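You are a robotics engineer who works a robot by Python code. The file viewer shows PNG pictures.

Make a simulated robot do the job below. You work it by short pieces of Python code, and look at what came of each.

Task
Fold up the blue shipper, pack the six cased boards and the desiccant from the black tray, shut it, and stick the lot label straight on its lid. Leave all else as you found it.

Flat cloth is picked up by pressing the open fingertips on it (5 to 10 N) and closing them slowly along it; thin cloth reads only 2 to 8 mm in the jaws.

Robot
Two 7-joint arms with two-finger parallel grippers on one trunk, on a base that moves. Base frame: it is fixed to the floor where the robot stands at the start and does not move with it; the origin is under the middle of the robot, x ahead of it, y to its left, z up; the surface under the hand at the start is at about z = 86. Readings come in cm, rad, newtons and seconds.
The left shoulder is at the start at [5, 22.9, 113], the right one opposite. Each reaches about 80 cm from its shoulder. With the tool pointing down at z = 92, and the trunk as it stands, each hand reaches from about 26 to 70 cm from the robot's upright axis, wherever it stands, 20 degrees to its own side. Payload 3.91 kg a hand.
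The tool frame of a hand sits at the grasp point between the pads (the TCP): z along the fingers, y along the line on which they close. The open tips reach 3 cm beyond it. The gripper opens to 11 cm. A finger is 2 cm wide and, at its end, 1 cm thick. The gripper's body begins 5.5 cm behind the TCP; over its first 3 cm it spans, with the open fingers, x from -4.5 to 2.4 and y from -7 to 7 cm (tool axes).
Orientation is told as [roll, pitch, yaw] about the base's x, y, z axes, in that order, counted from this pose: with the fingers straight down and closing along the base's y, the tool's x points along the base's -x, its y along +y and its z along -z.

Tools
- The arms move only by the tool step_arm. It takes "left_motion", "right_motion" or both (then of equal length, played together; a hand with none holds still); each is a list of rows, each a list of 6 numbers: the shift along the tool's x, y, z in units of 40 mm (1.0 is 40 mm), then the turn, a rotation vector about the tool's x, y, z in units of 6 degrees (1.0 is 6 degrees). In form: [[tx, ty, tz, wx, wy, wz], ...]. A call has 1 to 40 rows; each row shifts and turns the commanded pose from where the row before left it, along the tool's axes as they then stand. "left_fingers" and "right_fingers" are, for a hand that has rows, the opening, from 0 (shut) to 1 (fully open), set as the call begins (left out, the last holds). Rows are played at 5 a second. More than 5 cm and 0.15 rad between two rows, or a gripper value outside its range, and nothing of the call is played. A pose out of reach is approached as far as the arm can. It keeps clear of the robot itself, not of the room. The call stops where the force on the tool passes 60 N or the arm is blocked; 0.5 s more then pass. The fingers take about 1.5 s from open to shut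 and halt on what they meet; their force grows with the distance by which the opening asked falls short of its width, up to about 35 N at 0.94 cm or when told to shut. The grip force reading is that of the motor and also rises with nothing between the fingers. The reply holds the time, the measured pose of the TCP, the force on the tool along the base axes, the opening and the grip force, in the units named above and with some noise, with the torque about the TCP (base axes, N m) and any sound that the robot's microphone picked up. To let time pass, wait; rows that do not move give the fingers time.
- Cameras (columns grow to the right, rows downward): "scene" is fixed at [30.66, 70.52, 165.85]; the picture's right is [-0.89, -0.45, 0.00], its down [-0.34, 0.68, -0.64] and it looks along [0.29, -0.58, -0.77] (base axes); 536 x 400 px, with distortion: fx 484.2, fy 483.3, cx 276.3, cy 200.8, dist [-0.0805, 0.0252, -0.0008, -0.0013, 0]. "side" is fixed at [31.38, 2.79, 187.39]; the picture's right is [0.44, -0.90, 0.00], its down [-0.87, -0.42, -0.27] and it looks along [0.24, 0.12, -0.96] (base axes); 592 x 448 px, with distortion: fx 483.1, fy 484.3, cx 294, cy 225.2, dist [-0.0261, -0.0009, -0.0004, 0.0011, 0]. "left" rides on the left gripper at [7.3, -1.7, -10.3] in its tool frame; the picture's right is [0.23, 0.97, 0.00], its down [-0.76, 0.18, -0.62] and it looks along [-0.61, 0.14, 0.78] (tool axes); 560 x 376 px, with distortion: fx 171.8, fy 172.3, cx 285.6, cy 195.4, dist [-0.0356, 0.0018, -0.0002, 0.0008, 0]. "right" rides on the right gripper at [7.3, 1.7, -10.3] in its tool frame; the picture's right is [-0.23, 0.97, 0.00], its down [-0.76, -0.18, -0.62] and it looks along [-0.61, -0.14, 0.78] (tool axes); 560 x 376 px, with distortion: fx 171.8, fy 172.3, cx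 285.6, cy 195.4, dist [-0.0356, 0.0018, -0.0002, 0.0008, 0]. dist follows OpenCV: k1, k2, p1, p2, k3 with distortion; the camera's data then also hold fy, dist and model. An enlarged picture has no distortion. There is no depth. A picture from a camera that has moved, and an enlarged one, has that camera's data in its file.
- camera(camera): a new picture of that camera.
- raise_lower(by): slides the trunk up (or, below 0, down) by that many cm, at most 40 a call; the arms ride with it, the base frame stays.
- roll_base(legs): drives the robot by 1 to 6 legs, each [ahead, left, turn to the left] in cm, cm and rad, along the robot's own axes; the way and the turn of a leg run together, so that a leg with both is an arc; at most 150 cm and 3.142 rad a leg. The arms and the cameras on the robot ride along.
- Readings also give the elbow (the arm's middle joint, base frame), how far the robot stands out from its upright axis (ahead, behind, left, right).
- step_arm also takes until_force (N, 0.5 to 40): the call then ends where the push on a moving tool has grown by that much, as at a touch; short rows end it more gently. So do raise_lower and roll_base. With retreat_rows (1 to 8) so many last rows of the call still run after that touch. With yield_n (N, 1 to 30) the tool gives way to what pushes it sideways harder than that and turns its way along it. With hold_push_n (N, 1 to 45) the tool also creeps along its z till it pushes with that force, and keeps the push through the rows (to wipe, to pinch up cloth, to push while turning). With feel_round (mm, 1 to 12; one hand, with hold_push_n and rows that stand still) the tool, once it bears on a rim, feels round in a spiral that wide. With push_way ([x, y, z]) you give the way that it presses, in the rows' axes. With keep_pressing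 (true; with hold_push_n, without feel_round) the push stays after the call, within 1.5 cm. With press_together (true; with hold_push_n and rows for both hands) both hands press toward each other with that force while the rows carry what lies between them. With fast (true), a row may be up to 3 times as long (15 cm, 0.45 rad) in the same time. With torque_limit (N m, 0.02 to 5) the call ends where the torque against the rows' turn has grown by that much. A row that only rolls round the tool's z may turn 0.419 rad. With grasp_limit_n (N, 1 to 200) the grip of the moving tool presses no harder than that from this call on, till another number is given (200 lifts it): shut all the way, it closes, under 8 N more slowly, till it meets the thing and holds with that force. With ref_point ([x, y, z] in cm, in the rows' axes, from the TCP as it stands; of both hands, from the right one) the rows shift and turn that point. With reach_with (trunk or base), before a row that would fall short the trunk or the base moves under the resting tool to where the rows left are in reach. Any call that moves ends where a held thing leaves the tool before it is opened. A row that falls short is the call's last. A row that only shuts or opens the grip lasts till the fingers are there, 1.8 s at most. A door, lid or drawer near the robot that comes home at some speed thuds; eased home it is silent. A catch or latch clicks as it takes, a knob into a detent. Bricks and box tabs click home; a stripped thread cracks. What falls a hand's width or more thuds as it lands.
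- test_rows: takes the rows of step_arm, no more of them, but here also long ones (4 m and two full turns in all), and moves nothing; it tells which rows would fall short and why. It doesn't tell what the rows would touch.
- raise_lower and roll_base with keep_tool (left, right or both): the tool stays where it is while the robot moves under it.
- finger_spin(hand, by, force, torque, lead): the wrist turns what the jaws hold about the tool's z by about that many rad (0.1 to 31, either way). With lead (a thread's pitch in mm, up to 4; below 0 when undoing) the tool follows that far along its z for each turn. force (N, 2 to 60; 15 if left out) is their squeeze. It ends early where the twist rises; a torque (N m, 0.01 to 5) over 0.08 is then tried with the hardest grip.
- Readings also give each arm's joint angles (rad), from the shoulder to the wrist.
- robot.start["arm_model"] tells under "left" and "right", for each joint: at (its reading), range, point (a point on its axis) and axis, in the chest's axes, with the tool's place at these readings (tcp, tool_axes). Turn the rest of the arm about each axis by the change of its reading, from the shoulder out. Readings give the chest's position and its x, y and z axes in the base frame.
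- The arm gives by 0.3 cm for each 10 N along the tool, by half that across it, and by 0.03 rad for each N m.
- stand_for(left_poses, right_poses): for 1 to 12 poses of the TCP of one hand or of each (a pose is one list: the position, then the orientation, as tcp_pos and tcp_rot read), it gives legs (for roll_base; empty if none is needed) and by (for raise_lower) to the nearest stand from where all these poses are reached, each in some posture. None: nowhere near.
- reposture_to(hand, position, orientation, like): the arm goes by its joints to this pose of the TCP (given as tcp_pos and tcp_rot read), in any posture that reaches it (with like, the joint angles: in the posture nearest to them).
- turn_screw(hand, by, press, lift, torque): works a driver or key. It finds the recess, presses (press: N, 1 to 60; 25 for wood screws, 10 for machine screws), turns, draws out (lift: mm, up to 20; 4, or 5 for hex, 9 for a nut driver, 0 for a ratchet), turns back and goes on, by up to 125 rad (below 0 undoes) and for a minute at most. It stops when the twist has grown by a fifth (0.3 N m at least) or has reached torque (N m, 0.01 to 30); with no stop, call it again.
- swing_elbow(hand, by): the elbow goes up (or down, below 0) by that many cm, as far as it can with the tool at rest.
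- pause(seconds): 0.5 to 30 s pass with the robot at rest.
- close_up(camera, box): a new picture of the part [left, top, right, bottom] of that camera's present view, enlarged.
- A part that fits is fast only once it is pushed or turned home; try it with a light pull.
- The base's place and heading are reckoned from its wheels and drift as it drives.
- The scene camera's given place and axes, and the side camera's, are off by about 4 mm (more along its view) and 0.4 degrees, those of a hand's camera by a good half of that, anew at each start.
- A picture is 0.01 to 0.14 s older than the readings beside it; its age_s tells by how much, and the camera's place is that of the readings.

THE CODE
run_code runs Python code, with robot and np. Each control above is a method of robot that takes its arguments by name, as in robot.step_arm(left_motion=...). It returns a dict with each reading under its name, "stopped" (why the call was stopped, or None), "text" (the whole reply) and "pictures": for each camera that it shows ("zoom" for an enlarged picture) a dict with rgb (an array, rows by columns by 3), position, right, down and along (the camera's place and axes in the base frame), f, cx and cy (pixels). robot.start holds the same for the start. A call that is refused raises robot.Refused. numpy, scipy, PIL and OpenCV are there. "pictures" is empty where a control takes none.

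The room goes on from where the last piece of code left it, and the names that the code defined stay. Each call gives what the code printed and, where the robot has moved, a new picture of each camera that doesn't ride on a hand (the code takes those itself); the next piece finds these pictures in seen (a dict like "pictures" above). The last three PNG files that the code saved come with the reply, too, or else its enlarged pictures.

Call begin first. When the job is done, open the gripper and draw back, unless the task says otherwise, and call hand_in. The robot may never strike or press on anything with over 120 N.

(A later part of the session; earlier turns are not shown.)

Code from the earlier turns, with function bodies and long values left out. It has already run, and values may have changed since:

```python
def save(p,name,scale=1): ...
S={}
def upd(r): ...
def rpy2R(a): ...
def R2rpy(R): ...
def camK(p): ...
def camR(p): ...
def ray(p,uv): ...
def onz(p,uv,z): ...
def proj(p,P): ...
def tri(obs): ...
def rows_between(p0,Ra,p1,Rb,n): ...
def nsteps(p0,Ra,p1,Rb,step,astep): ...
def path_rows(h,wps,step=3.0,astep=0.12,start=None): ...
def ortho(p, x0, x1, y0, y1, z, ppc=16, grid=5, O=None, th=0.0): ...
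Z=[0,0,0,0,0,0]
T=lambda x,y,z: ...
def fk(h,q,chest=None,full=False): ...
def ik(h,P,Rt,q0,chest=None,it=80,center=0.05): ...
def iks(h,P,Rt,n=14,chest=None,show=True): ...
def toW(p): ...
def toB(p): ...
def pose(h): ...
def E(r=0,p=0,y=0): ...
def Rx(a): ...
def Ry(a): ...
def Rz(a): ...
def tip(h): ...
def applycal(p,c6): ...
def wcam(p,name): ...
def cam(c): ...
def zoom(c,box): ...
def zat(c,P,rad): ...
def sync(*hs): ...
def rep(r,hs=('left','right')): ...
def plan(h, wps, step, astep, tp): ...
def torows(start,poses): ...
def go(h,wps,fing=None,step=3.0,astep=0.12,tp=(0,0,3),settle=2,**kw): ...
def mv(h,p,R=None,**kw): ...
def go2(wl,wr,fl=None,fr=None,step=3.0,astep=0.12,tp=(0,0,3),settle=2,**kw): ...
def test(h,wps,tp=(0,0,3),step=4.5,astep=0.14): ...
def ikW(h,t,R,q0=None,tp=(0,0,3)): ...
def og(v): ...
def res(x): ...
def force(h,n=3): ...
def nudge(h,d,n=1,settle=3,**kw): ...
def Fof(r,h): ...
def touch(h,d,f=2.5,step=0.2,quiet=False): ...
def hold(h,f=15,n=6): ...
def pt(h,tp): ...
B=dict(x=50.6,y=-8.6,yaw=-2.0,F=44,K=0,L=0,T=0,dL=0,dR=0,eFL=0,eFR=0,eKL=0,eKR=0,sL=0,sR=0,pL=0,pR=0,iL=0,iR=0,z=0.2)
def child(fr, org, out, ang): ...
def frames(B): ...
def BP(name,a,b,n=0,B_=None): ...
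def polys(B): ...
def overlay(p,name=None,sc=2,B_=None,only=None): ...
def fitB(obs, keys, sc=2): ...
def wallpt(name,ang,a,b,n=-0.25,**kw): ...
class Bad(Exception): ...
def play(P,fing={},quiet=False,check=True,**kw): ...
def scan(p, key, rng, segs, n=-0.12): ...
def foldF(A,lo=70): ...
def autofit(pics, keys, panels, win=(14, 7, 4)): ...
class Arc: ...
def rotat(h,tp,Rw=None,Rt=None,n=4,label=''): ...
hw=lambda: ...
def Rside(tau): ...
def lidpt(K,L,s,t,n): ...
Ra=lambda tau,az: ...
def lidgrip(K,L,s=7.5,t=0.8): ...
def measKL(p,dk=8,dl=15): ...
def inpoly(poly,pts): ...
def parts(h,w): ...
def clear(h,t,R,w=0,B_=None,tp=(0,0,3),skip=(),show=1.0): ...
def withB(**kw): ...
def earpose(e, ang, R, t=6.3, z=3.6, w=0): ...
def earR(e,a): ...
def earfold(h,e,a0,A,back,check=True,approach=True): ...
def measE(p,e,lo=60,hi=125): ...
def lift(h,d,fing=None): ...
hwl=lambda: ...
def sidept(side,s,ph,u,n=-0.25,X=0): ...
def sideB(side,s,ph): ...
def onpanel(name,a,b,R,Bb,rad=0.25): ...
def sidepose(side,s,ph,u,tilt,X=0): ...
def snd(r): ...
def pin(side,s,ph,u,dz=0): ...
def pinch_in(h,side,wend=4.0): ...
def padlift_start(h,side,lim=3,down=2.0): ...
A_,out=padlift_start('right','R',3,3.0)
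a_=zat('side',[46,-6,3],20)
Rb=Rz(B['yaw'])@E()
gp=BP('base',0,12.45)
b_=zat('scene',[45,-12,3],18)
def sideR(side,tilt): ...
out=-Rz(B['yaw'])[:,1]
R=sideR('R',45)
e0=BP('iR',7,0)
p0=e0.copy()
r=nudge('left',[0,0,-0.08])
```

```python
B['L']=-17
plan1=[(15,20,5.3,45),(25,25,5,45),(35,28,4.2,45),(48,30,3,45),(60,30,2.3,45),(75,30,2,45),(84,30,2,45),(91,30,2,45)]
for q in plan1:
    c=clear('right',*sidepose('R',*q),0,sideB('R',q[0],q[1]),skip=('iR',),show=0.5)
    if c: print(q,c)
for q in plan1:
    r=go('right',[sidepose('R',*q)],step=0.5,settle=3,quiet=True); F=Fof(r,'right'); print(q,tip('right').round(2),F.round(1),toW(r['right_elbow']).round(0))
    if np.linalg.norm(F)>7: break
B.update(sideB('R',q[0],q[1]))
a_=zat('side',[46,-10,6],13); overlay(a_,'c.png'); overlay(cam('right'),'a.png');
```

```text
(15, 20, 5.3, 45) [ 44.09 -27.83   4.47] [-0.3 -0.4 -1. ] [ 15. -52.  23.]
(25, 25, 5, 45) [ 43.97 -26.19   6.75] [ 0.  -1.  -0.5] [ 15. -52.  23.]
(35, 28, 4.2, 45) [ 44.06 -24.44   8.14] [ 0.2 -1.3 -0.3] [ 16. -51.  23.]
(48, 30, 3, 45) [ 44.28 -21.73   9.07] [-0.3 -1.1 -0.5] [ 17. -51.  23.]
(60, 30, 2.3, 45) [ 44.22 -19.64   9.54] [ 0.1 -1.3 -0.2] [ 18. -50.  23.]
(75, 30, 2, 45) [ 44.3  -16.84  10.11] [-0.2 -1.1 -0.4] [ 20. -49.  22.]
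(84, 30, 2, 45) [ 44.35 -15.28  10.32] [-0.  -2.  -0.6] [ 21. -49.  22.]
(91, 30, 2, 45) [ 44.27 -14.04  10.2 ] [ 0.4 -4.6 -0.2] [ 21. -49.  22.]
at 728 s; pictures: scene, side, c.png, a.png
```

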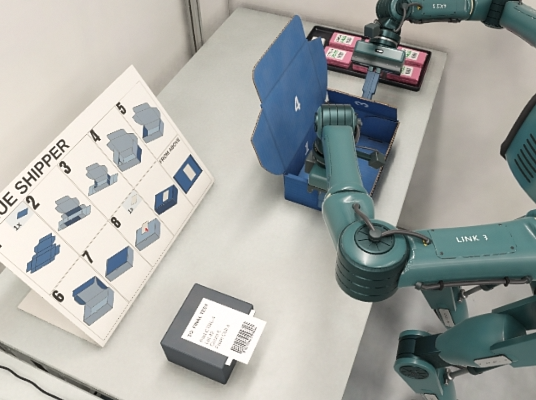

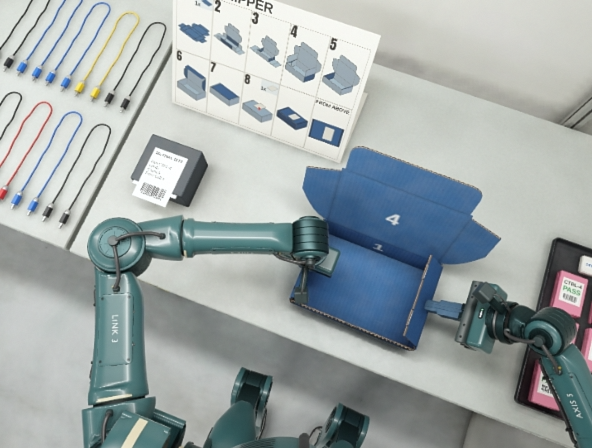

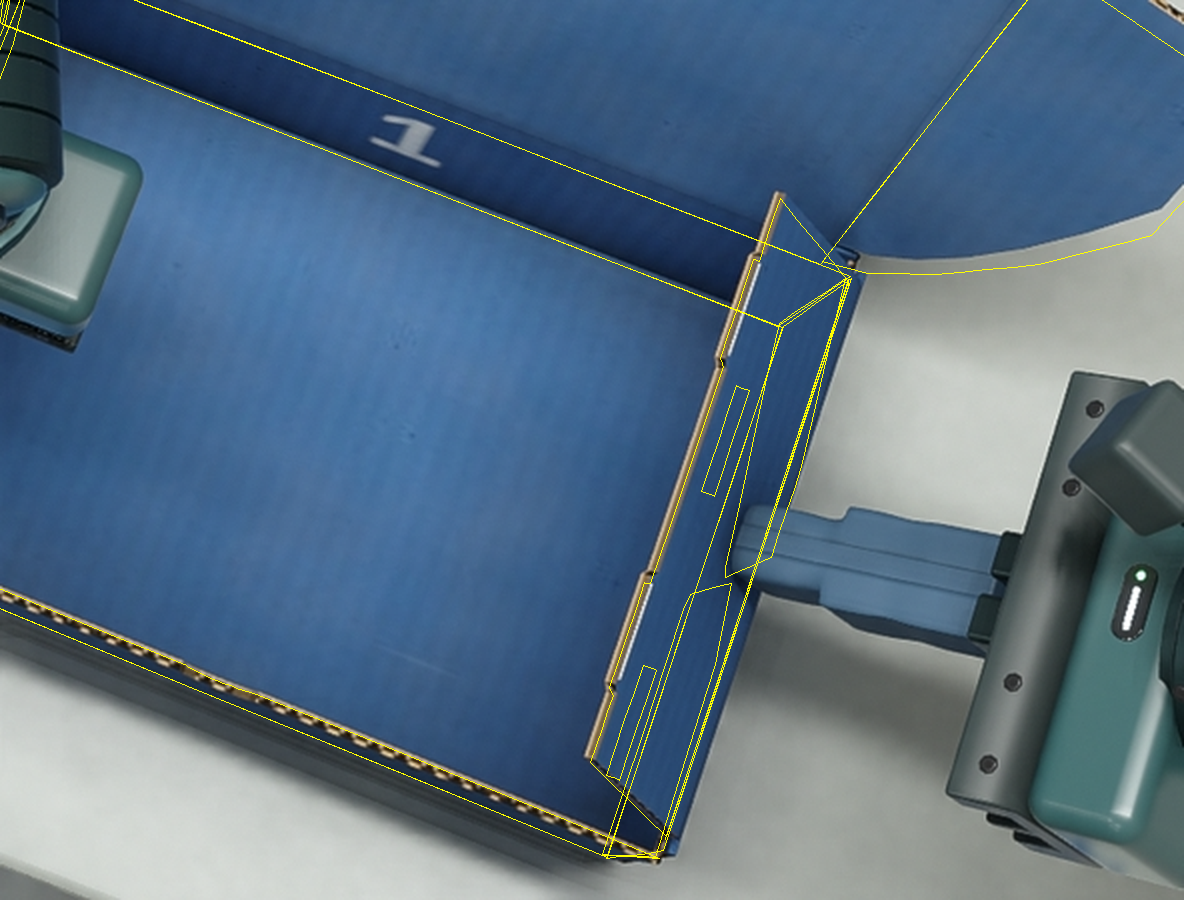

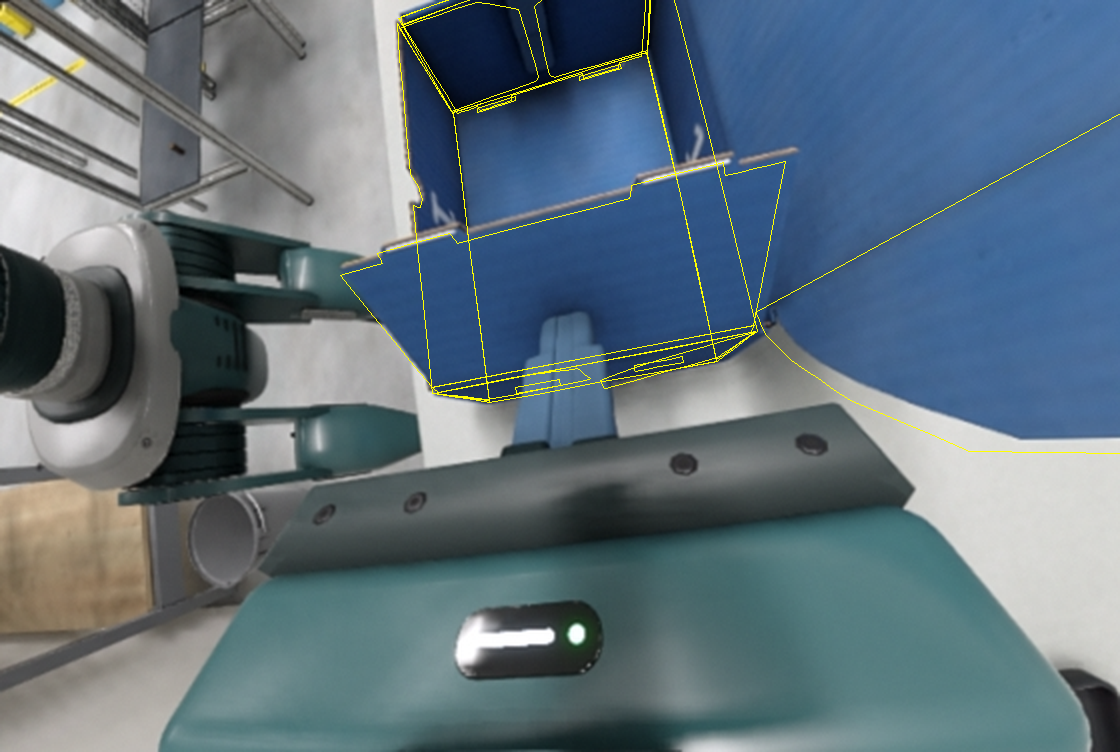

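```python
print(B)
print(tip('left'),tip('right'))
p=cam('side'); save(p,'a.png',2)
p=cam('scene'); save(p,'b.png',2)
```

```text
{'x': 44.8, 'y': -2.23, 'yaw': -1.47, 'F': 88.0, 'K': 89, 'L': -17, 'T': 0, 'dL': 1.5, 'dR': 2.0, 'eFL': 90, 'eFR': 90.5, 'eKL': 90, 'eKR': 84.5, 'sL': 90, 'sR': 91, 'pL': 90, 'pR': 15.0, 'iL': 90, 'iR': 15.0, 'z': 0.2}
[45.03278402 10.25799468  2.3400075 ] [ 44.27105967 -14.03835743  10.19677548]
at 728 s; pictures: a.png, b.png
```

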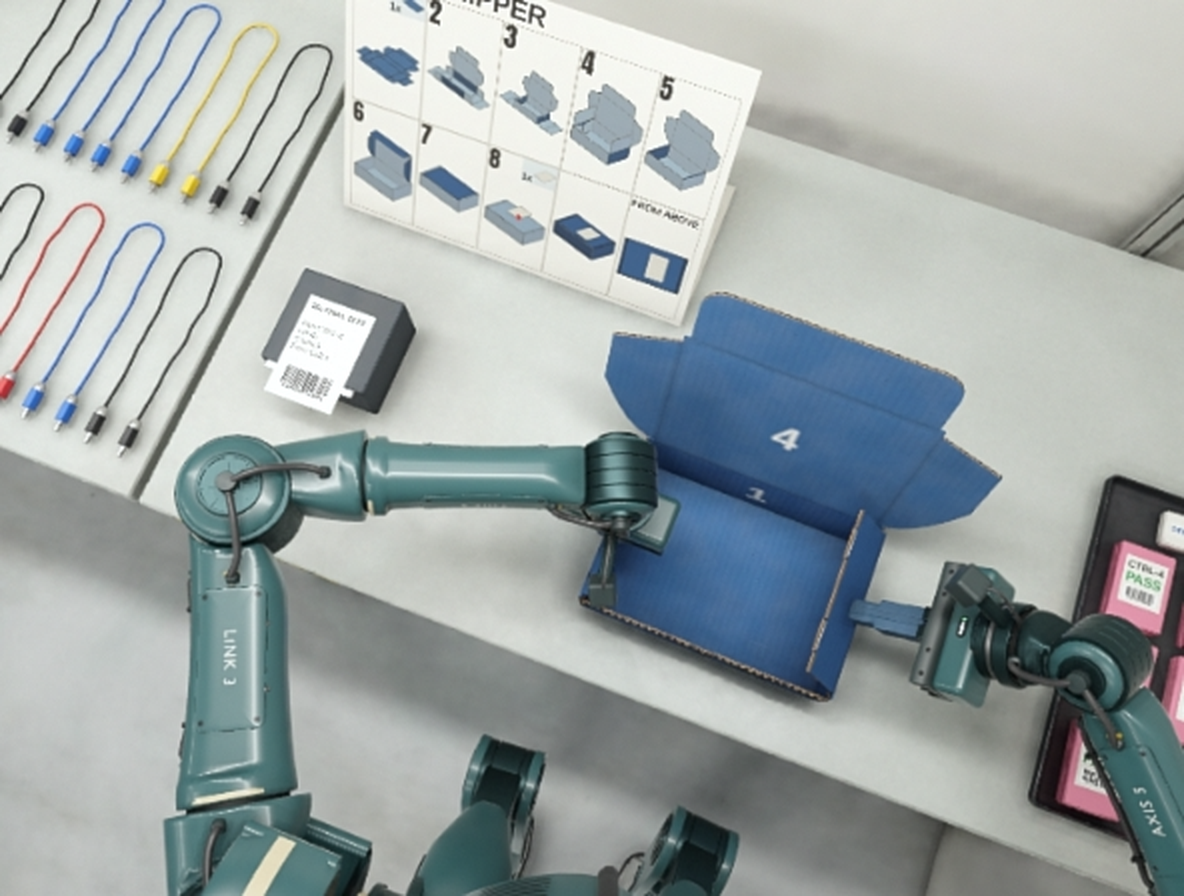

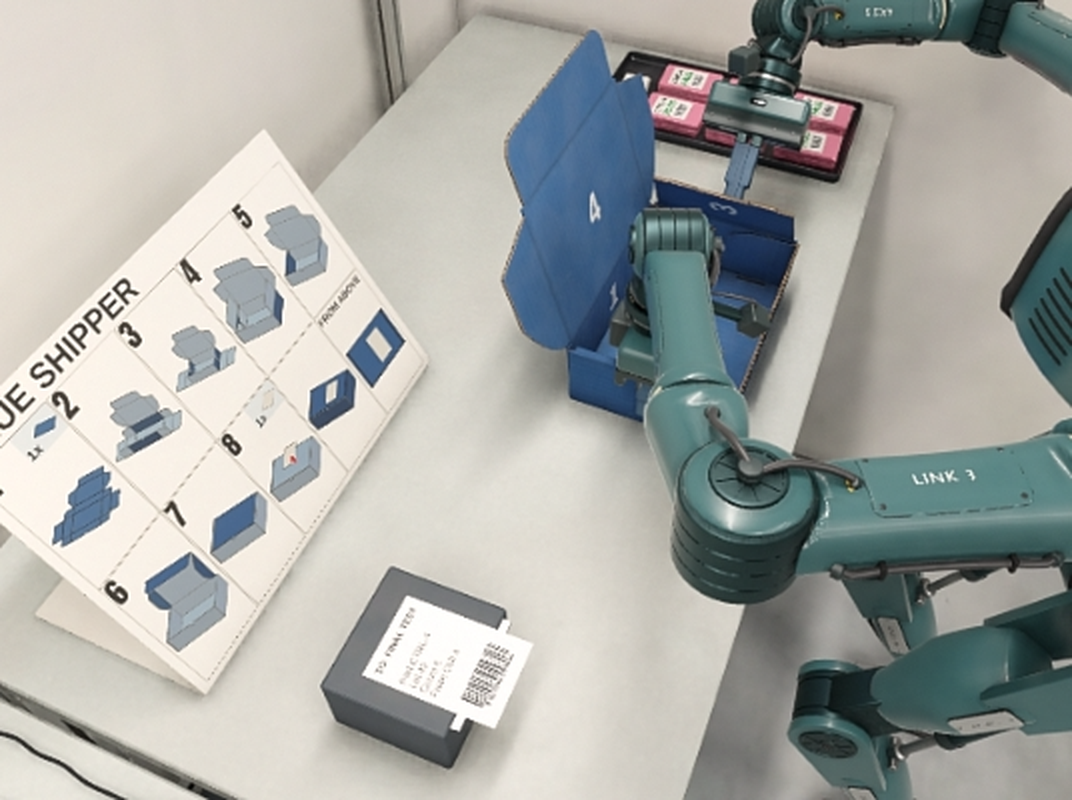

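```python
plan2=[(90.5,45,3.2,42),(90.5,60,4.3,35),(90.5,75,5,28),(90.5,90,5.2,20),(90.5,105,5.2,14),(90.5,120,5.2,8),(90.5,135,5.2,2)]
for q in plan2:
    t,R=sidepose('R',*q)
    print(q,t.round(1),clear('right',t,R,0,sideB('R',q[0],q[1]),skip=('iR',)))
for q in plan2:
    r=go('right',[sidepose('R',*q)],step=0.5,astep=0.05,settle=3,quiet=True)
    print(q,tip('right').round(2),Fof(r,'right').round(1),Fof(r,'left').round(1),r['stopped'],snd(r))
    if np.linalg.norm(Fof(r,'right'))>20 or r['stopped']: break
B.update(sideB('R',q[0],q[1]))
p=zat('side',(44.8,-8,5),16); overlay(p,'a.png')
p=zat('scene',(44.8,-8,5),16); overlay(p,'b.png')
```

```text
(90.5, 45, 3.2, 42) [ 44.5 -12.5  10.7] []
(90.5, 60, 4.3, 35) [ 44.6 -10.9  10.7] []
(90.5, 75, 5, 28) [44.6 -9.7  9.9] []
(90.5, 90, 5.2, 20) [44.6 -9.2  8.6] []
(90.5, 105, 5.2, 14) [44.6 -9.1  7.3] []
(90.5, 120, 5.2, 8) [44.6 -9.4  6. ] []
(90.5, 135, 5.2, 2) [44.6 -9.9  4.8] []
(90.5, 45, 3.2, 42) [ 44.35 -12.45  10.63] [-0.  -4.1  0.3] [0.  4.2 0.6] None []
(90.5, 60, 4.3, 35) [ 44.6  -11.04  10.64] [ 0.  -3.4  0.6] [0.2 3.3 0.5] None []
(90.5, 75, 5, 28) [44.51 -9.7   9.92] [-0.7 -2.1  1.8] [0.2 2.9 0.2] None []
(90.5, 90, 5.2, 20) [44.36 -9.15  8.59] [ 0.7 -1.5  2. ] [-0.4  1.1 -0.2] None []
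(90.5, 105, 5.2, 14) [44.42 -9.05  7.34] [-0.1 -0.1  2.3] [-0.2  0.6 -0.3] None []
(90.5, 120, 5.2, 8) [44.36 -9.36  5.99] [-0.3  0.3  1.4] [-0.6 -0.8 -0.8] None []
(90.5, 135, 5.2, 2) [44.31 -9.87  4.92] [0.4 1.1 2. ] [-0.1 -1.3 -0.1] None []
at 738 s; pictures: scene, side, a.png, b.png
```

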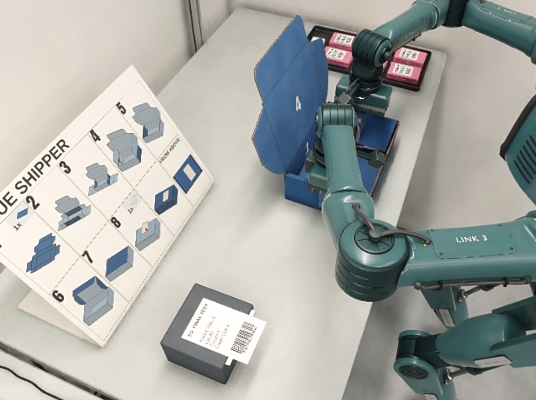

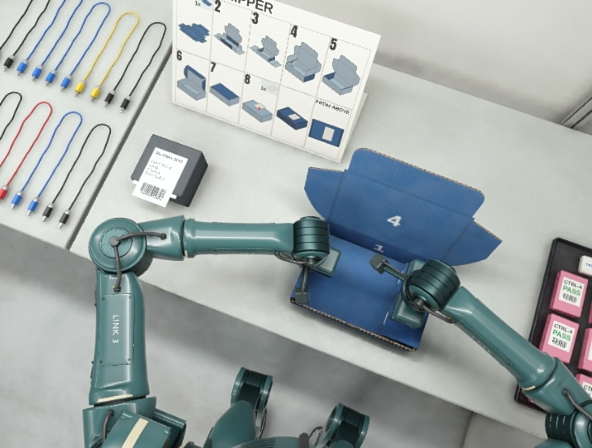

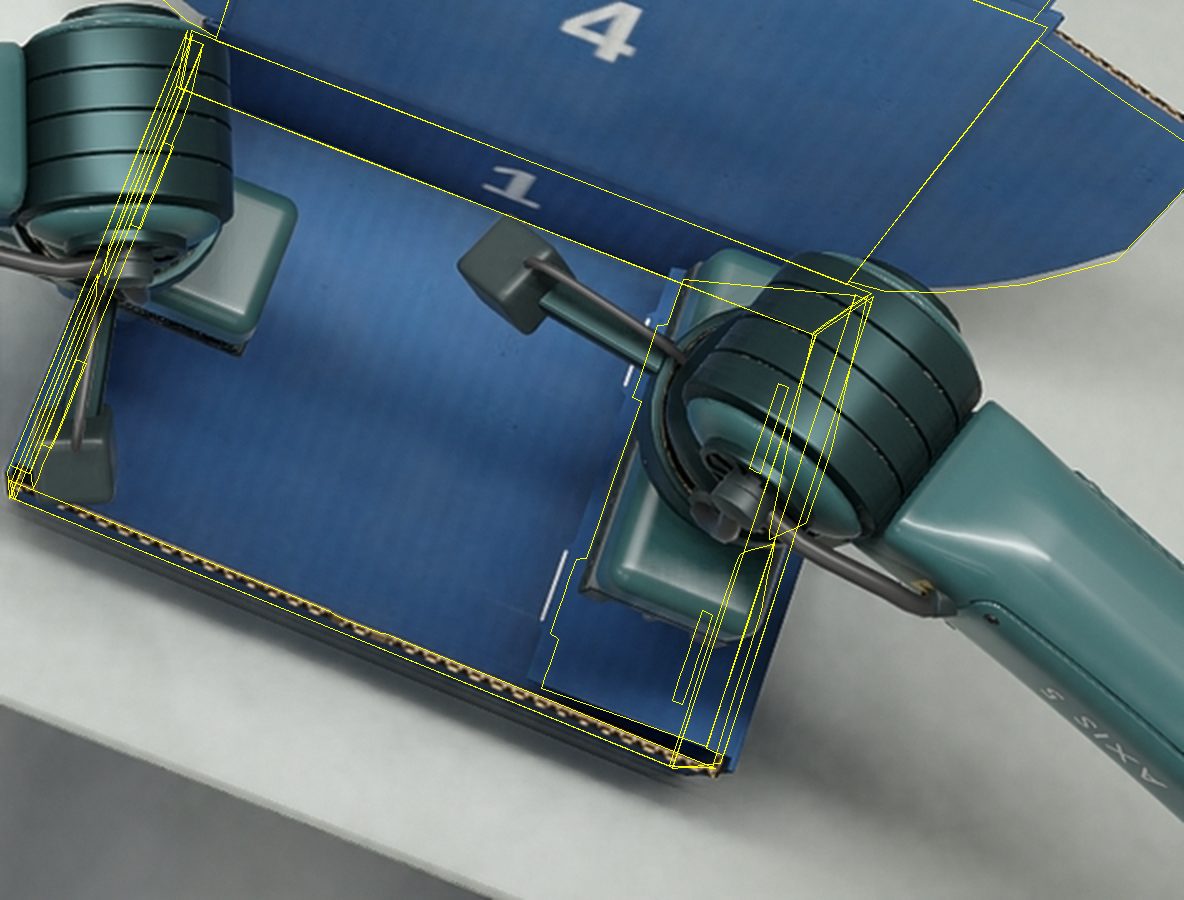

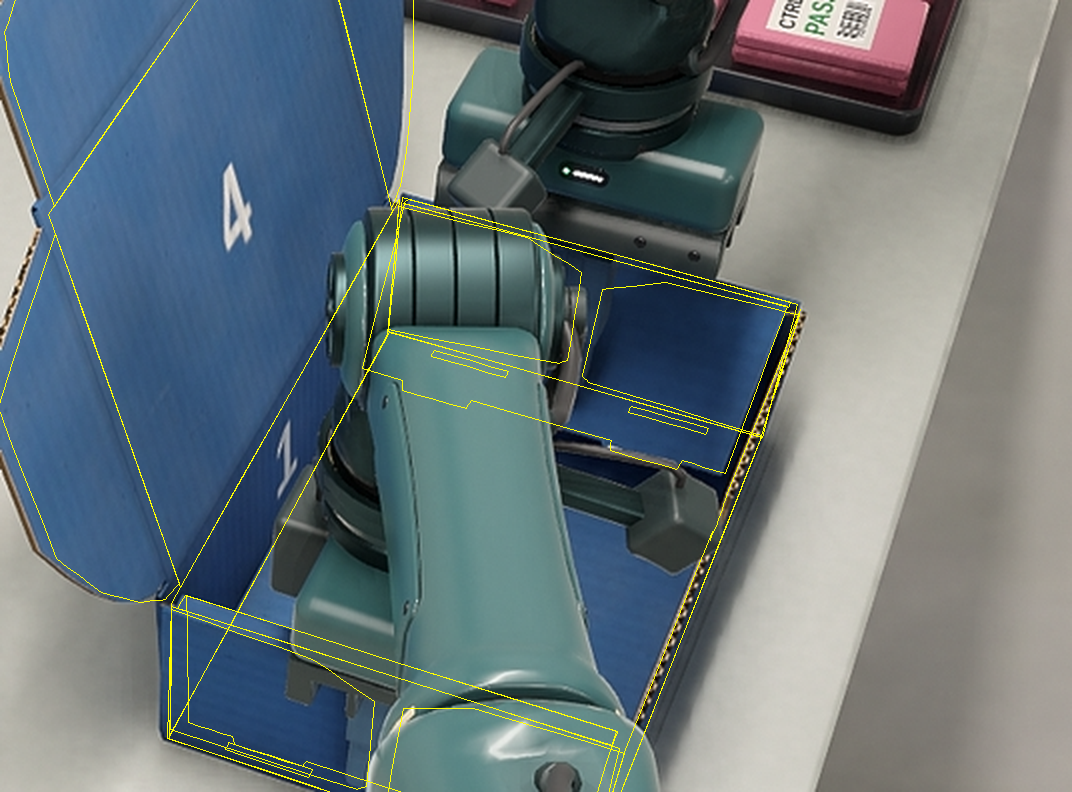

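```python
plan3=[(90,143,5.2,-1),(90,151,5.2,-4),(90,158,5.3,-7)]
for q in plan3:
    t,R=sidepose('R',*q)
    print(q,t.round(1),clear('right',t,R,0,sideB('R',q[0],q[1]),skip=('iR',)))
for q in plan3:
    r=go('right',[sidepose('R',*q)],step=0.5,astep=0.05,settle=3,quiet=True)
    print(q,tip('right').round(2),Fof(r,'right').round(1),Fof(r,'left').round(1),r['stopped'],snd(r))
    if np.linalg.norm(Fof(r,'right'))>12 or r['stopped']: break
B.update(sideB('R',q[0],q[1]))
p=cam('right'); overlay(p,'a.png')
p=zat('scene',(44.8,-8,5),16); overlay(p,'b.png')
```

```text
(90, 143, 5.2, -1) [ 44.6 -10.4   4.3] []
(90, 151, 5.2, -4) [ 44.6 -10.9   3.8] []
(90, 158, 5.3, -7) [ 44.6 -11.3   3.3] []
(90, 143, 5.2, -1) [ 44.45 -10.19   4.27] [-0.2  2.2  2.2] [ 0.1 -1.6 -0.1] None []
(90, 151, 5.2, -4) [ 44.51 -10.86   3.77] [0.1 2.4 1.8] [ 0.1 -2.  -0.2] None []
(90, 158, 5.3, -7) [ 44.4  -11.1    3.29] [-0.   2.4  1.6] [-0.3 -2.1 -0.3] None []
at 741 s; pictures: scene, side, a.png, b.png
```

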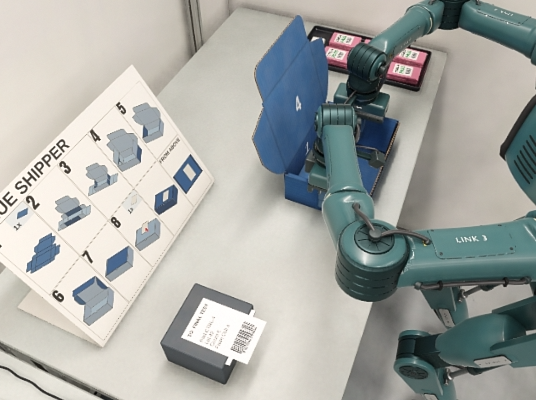

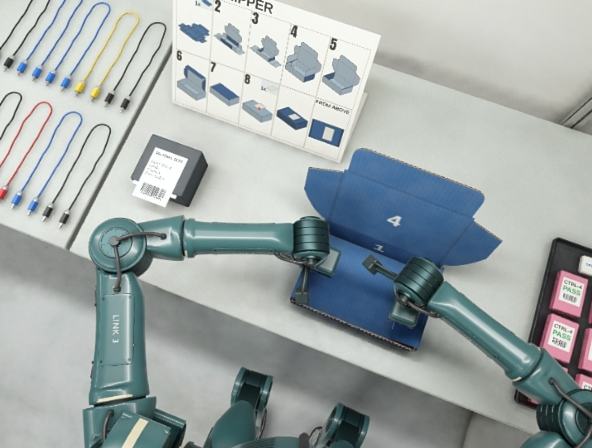

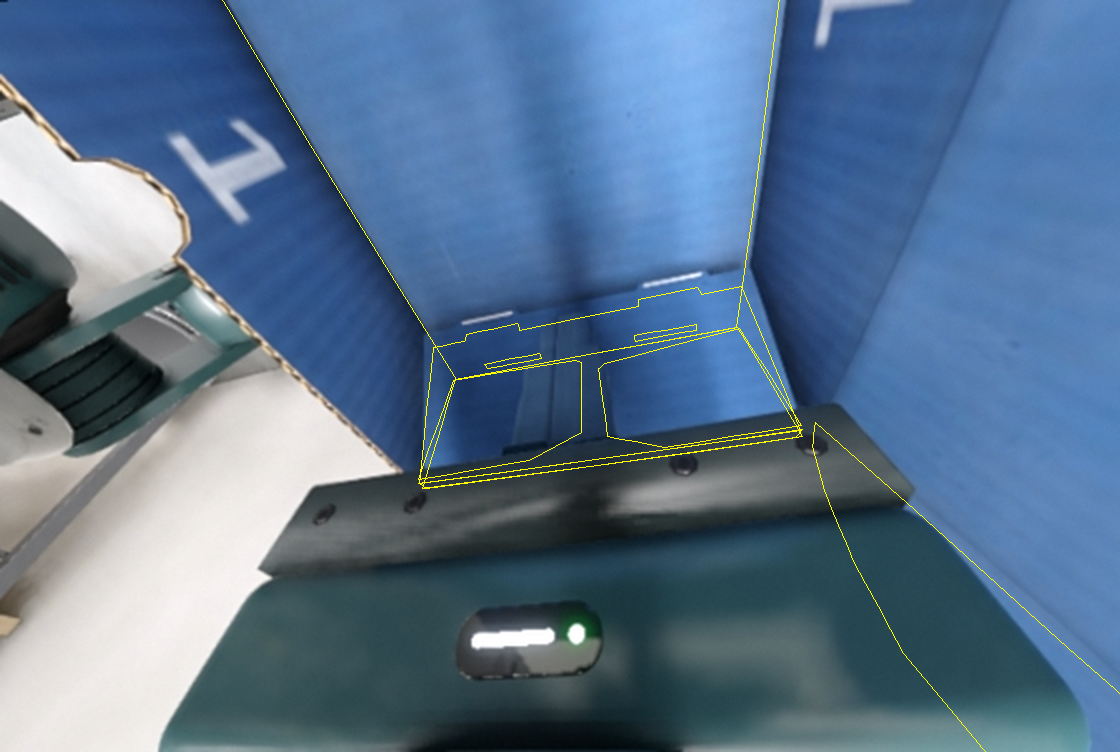

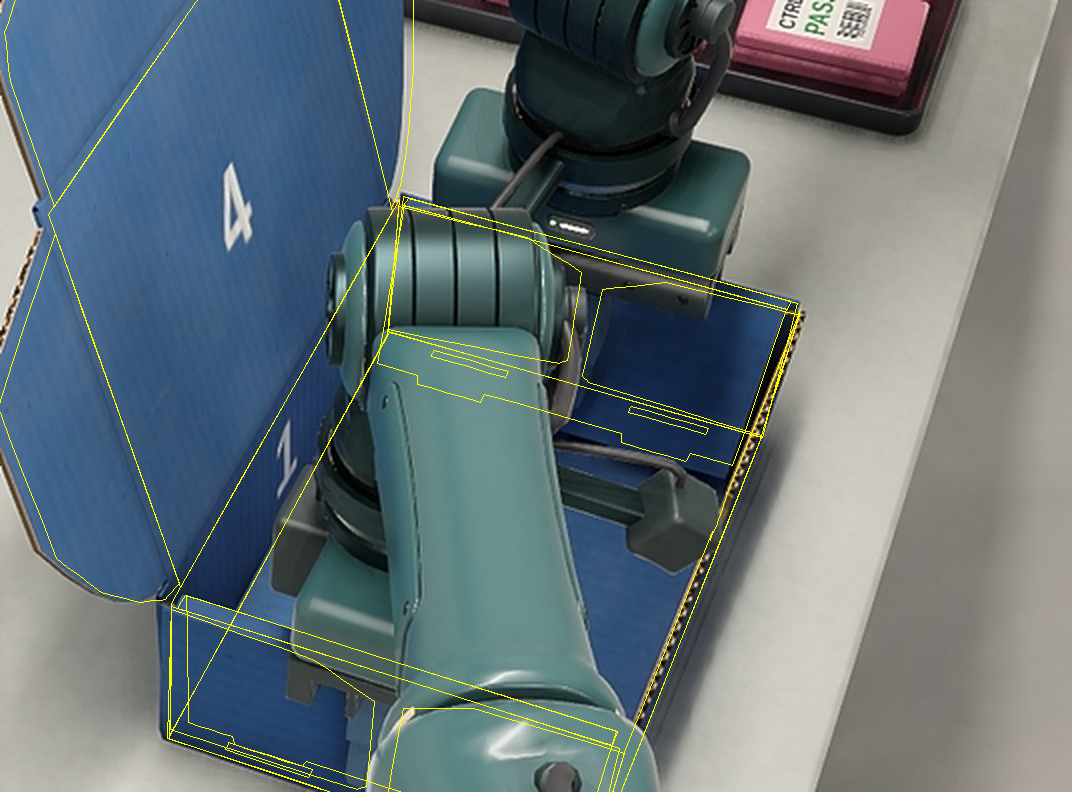

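```python
for q in [(90,162,5.3,-8),(90,165,5.3,-9)]:
    r=go('right',[sidepose('R',*q)],step=0.5,astep=0.05,settle=3,quiet=True)
    print(q,tip('right').round(2),Fof(r,'right').round(1),Fof(r,'left').round(1),r['stopped'],snd(r))
    if np.linalg.norm(Fof(r,'right'))>6 or r['stopped']: break
p=cam('right'); overlay(p,'a.png')
back=[(90,151,5.2,-4),(90,135,5.2,0),(89,120,5.2,0),(88,105,5.2,0),(88,90,5.2,0)]
for q in back:
    r=go('right',[sidepose('R',*q)],step=0.7,astep=0.05,settle=1,quiet=True)
    print(q,tip('right').round(2),Fof(r,'right').round(1),Fof(r,'left').round(1),r['stopped'],snd(r))
t=tip('right'); r=mv('right',[t[0],t[1]-2,19])
B.update(sideB('R',85,118))
p=zat('side',(44.8,-8,5),16); overlay(p,'b.png')
p=zat('scene',(44.8,-8,5),16); overlay(p,'c.png')
```

```text
(90, 162, 5.3, -8) [ 44.27 -11.45   3.08] [0.4 2.4 1.3] [-0.5 -1.9  0. ] None []
(90, 165, 5.3, -9) [ 44.3  -11.68   2.83] [0.2 2.5 1. ] [-0.2 -2.4 -0.5] None []
(90, 151, 5.2, -4) [ 44.38 -10.76   3.66] [0.3 0.6 0.9] [-0.  -1.3 -0.5] None []
(90, 135, 5.2, 0) [44.27 -9.78  4.76] [0.2 0.7 0.3] [-0.8 -1.3 -0.1] None []
(89, 120, 5.2, 0) [44.42 -9.49  6.06] [-0.8  0.3  0.6] [ 1.2 -0.1 -0.1] None []
(88, 105, 5.2, 0) [44.48 -9.34  7.17] [ 0.1 -0.5  0.2] [-0.1 -0.1  0.1] None []
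(88, 90, 5.2, 0) [44.44 -9.36  8.61] [ 0.3 -0.2  0.5] [-0.1 -0.8 -0.2] None []
right tip [ 44.46 -11.17  19.  ] rpy [ -0.4  -0.3 -91. ] F [-0.1 -0.3  0.1] M [-0.04  0.02 -0.02] w 0.01 g 27.6 elb [ 32. -38.  34.]
at 749 s; pictures: scene, side, a.png, b.png, c.png
```

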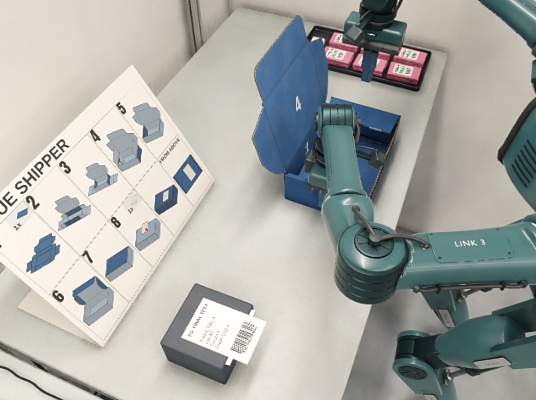

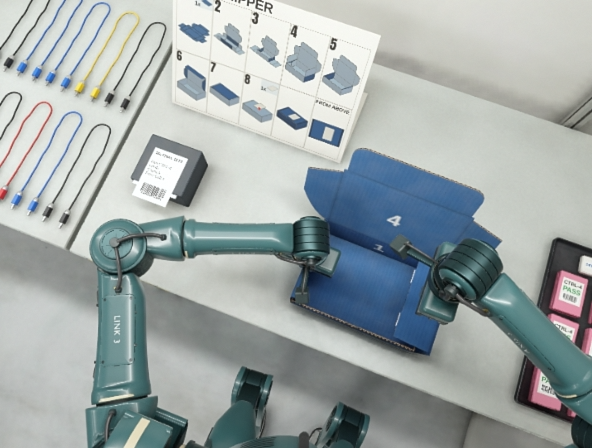

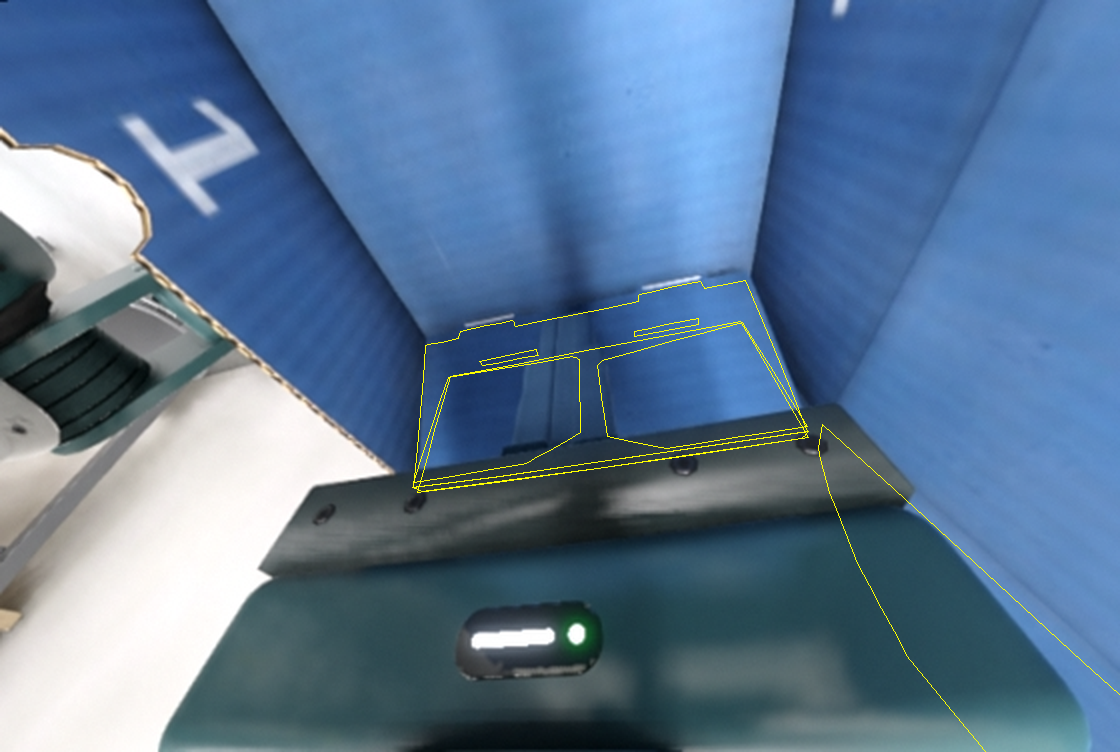

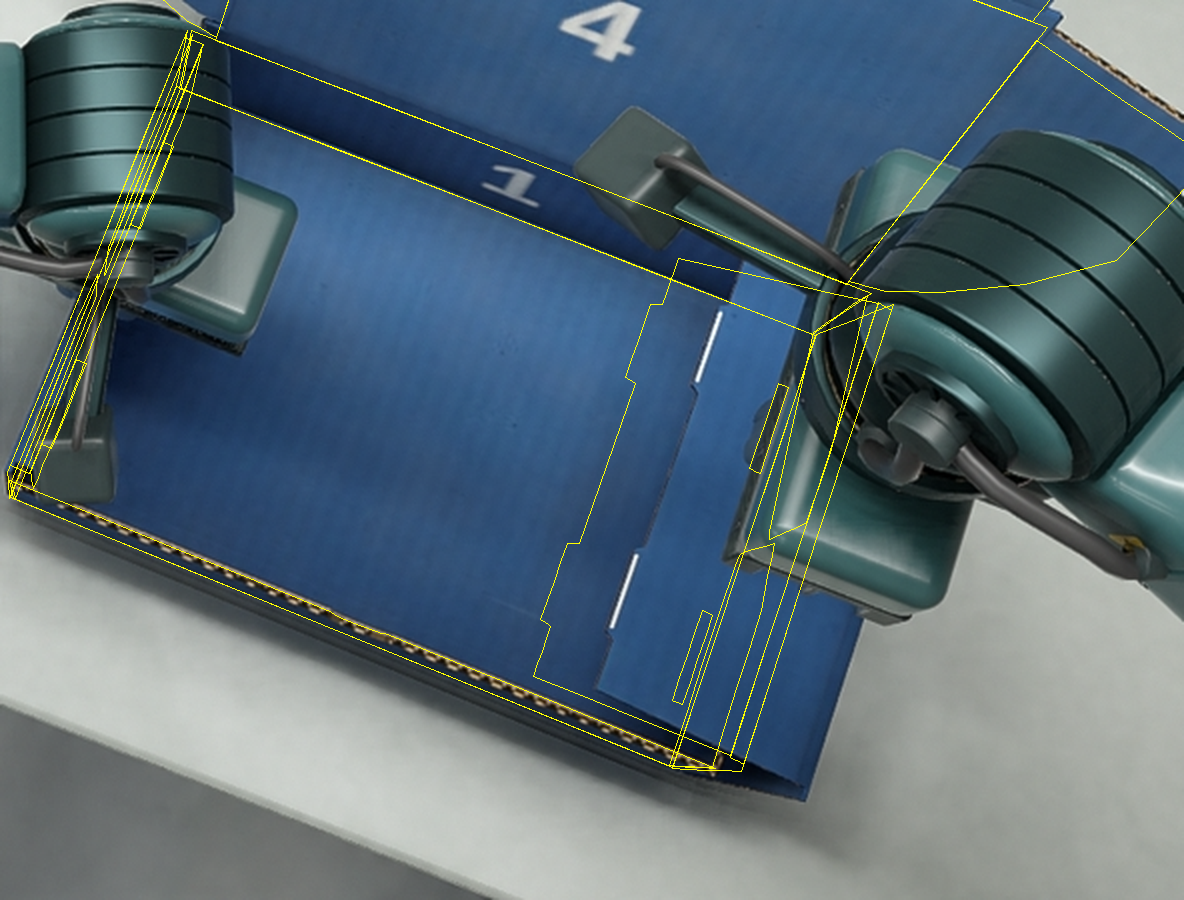

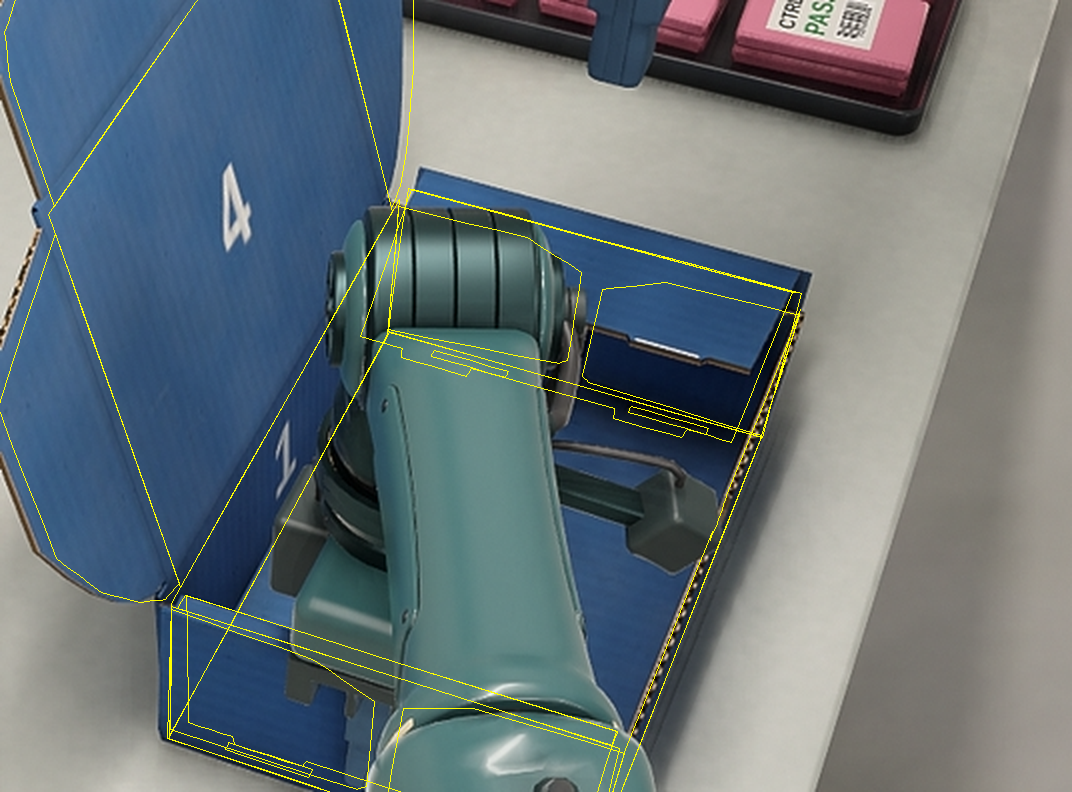

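```python
t=tip('right')
r=go('right',[([44.4,-14,22],E(0,0,-45)),([44.4,-15,22],Rz(B['yaw'])@E(0,0,0))],fing=1.0)
B.update(sideB('R',73,118))
p1=zat('side',(44.8,-12,5),14); overlay(p1,'a.png')
p2=zat('scene',(44.8,-12,5),14); overlay(p2,'b.png')
p3=cam('right'); overlay(p3,'c.png')
```

```text
right tip [ 44.3  -14.76  21.86] rpy [-0.4  0.4 -0.8] F [ 0.4 -0.1 -0.3] M [ 0.02 -0.02  0.  ] w 10.99 g 0.1 elb [ 30. -39.  36.]
at 752 s; pictures: scene, side, a.png, b.png, c.png
```

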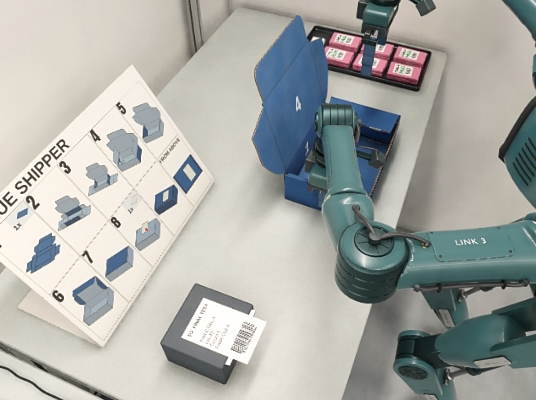

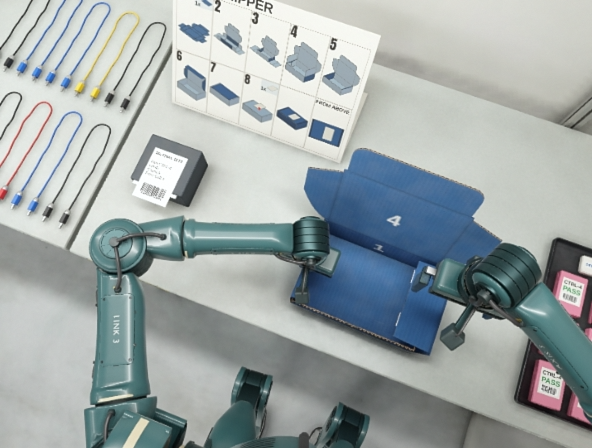

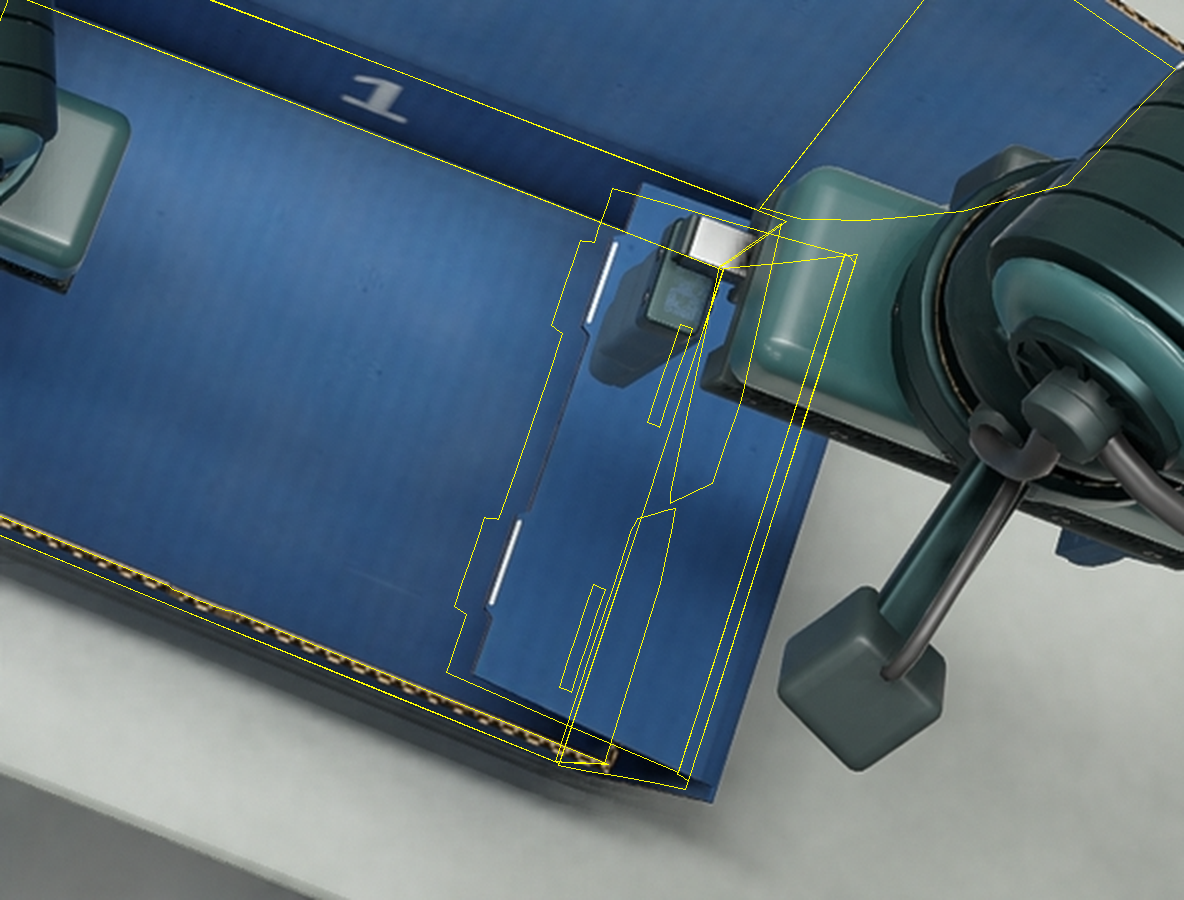

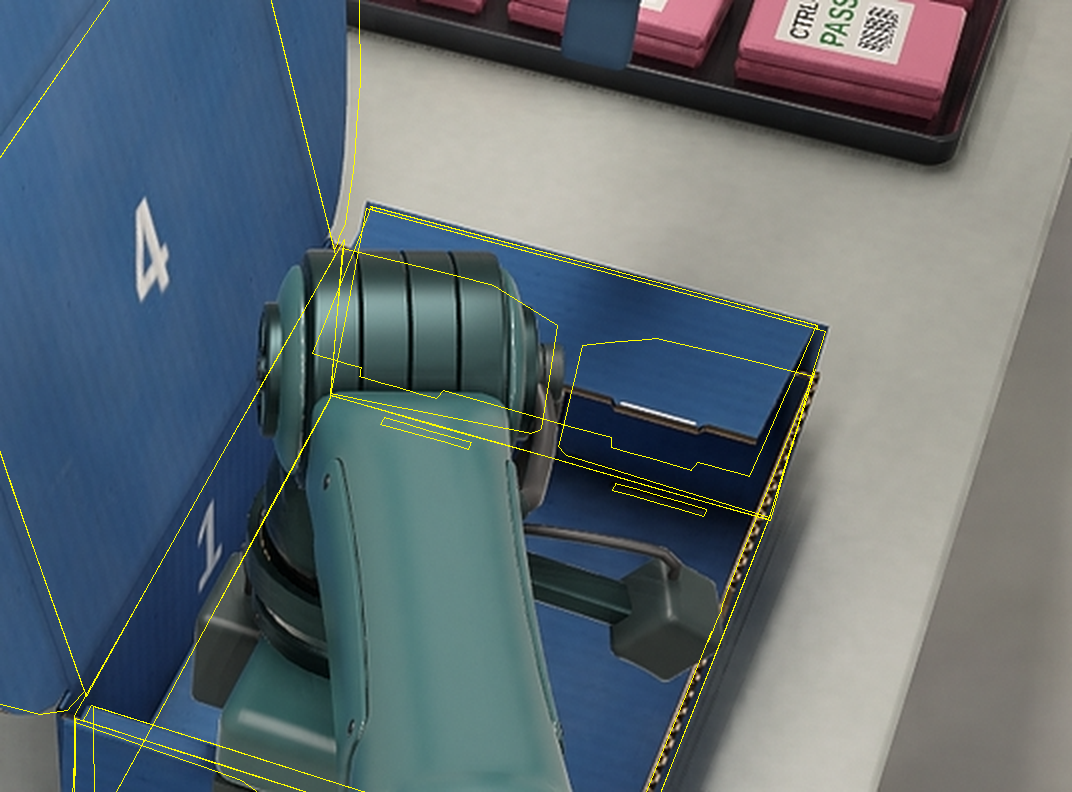

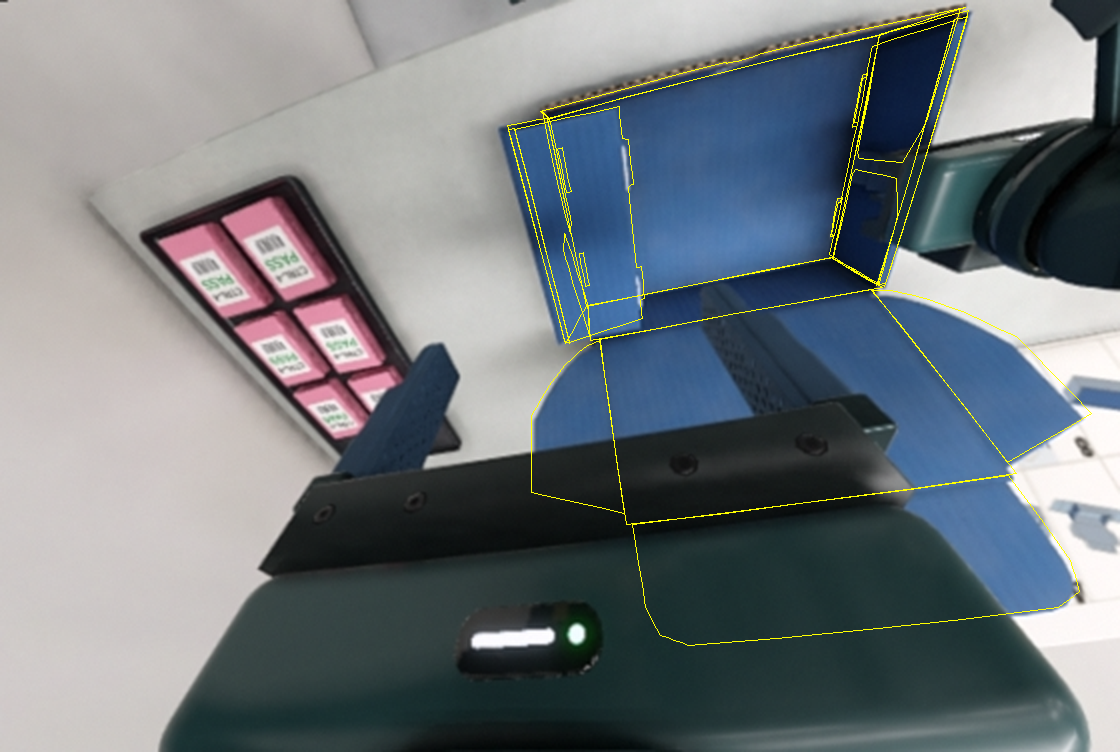

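```python
B.update(sideB('R',70,113))
Rg=Rz(B['yaw'])@E(0,0,0); oy=Rg[:,1]
def both(s,ph,u,dz=0,m=0.15):
    pi=pin('R',s,ph,u,dz); b=sideB('R',s,ph)
    cand=[BP('sR',7.7,0,-0.25,b),BP('pR',0.6,0,-0.25,b),BP('pR',0,0,-0.25,b)]
    yo=min(c@oy for c in cand)-m
    w=pi@oy-yo
    return pi-oy*w/2,w,pi
pl=[(70,113,5.4,2.0,0.8),(70,116,5.4,0,0.6),(71,124,5.6,0,0.3),(77,126,5.7,0),(83,128,5.9,0),(88,137,6.1,0),(89,147,6.4,0),(89,155,6.9,-0.2),(89,159,7.0,-0.45)]
for q in pl:
    c,w,pi=both(*q); print(q,c.round(2),round(w,2),pi.round(2),clear('right',c,Rg,w,sideB('R',q[0],q[1]),skip=('iR','sR','pR')))
```

```text
(70, 113, 5.4, 2.0, 0.8) [ 44.47 -15.12   9.78] 6.95 [ 44.56 -11.65   9.78] []
(70, 116, 5.4, 0, 0.6) [ 44.47 -15.02   7.49] 6.75 [ 44.56 -11.64   7.49] []
(71, 124, 5.6, 0, 0.3) [ 44.48 -14.68   6.6 ] 6.58 [ 44.56 -11.39   6.6 ] []
(77, 126, 5.7, 0) [ 44.5  -13.88   5.96] 6.35 [ 44.58 -10.7    5.96] []
(83, 128, 5.9, 0) [ 44.52 -13.15   5.19] 6.23 [ 44.6  -10.04   5.19] [(0.5, 'tip-', 'eKR')]
(88, 137, 6.1, 0) [ 44.53 -12.81   3.82] 5.58 [ 44.6  -10.02   3.82] [(-0.1, 'tip-', 'eKR'), (0.3, 'fin-', 'eKR'), (0.7, 'tip-', 'eFR'), (0.8, 'fin-', 'eFR')]
(89, 147, 6.4, 0) [ 44.52 -13.01   2.72] 4.9 [ 44.59 -10.56   2.72] [(-0.3, 'fin-', 'eKR'), (-0.3, 'tip-', 'eKR'), (0.6, 'fin-', 'eFR'), (0.6, 'tip-', 'eFR')]
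(89, 155, 6.9, -0.2) [ 44.52 -13.27   1.54] 4.38 [ 44.57 -11.08   1.54] [(-0.3, 'fin-', 'eKR'), (-0.3, 'tip-', 'eKR'), (0.6, 'fin-', 'eFR'), (0.6, 'tip-', 'eFR')]
(89, 159, 7.0, -0.45) [ 44.51 -13.47   0.96] 3.99 [ 44.56 -11.47   0.96] [(-0.3, 'fin-', 'eKR'), (-0.3, 'tip-', 'eKR'), (0.5, 'car-', 'pR'), (0.6, 'car-', 'sR'), (0.6, 'fin-', 'eFR')]
at 752 s; pictures: none, as the robot has not moved
```

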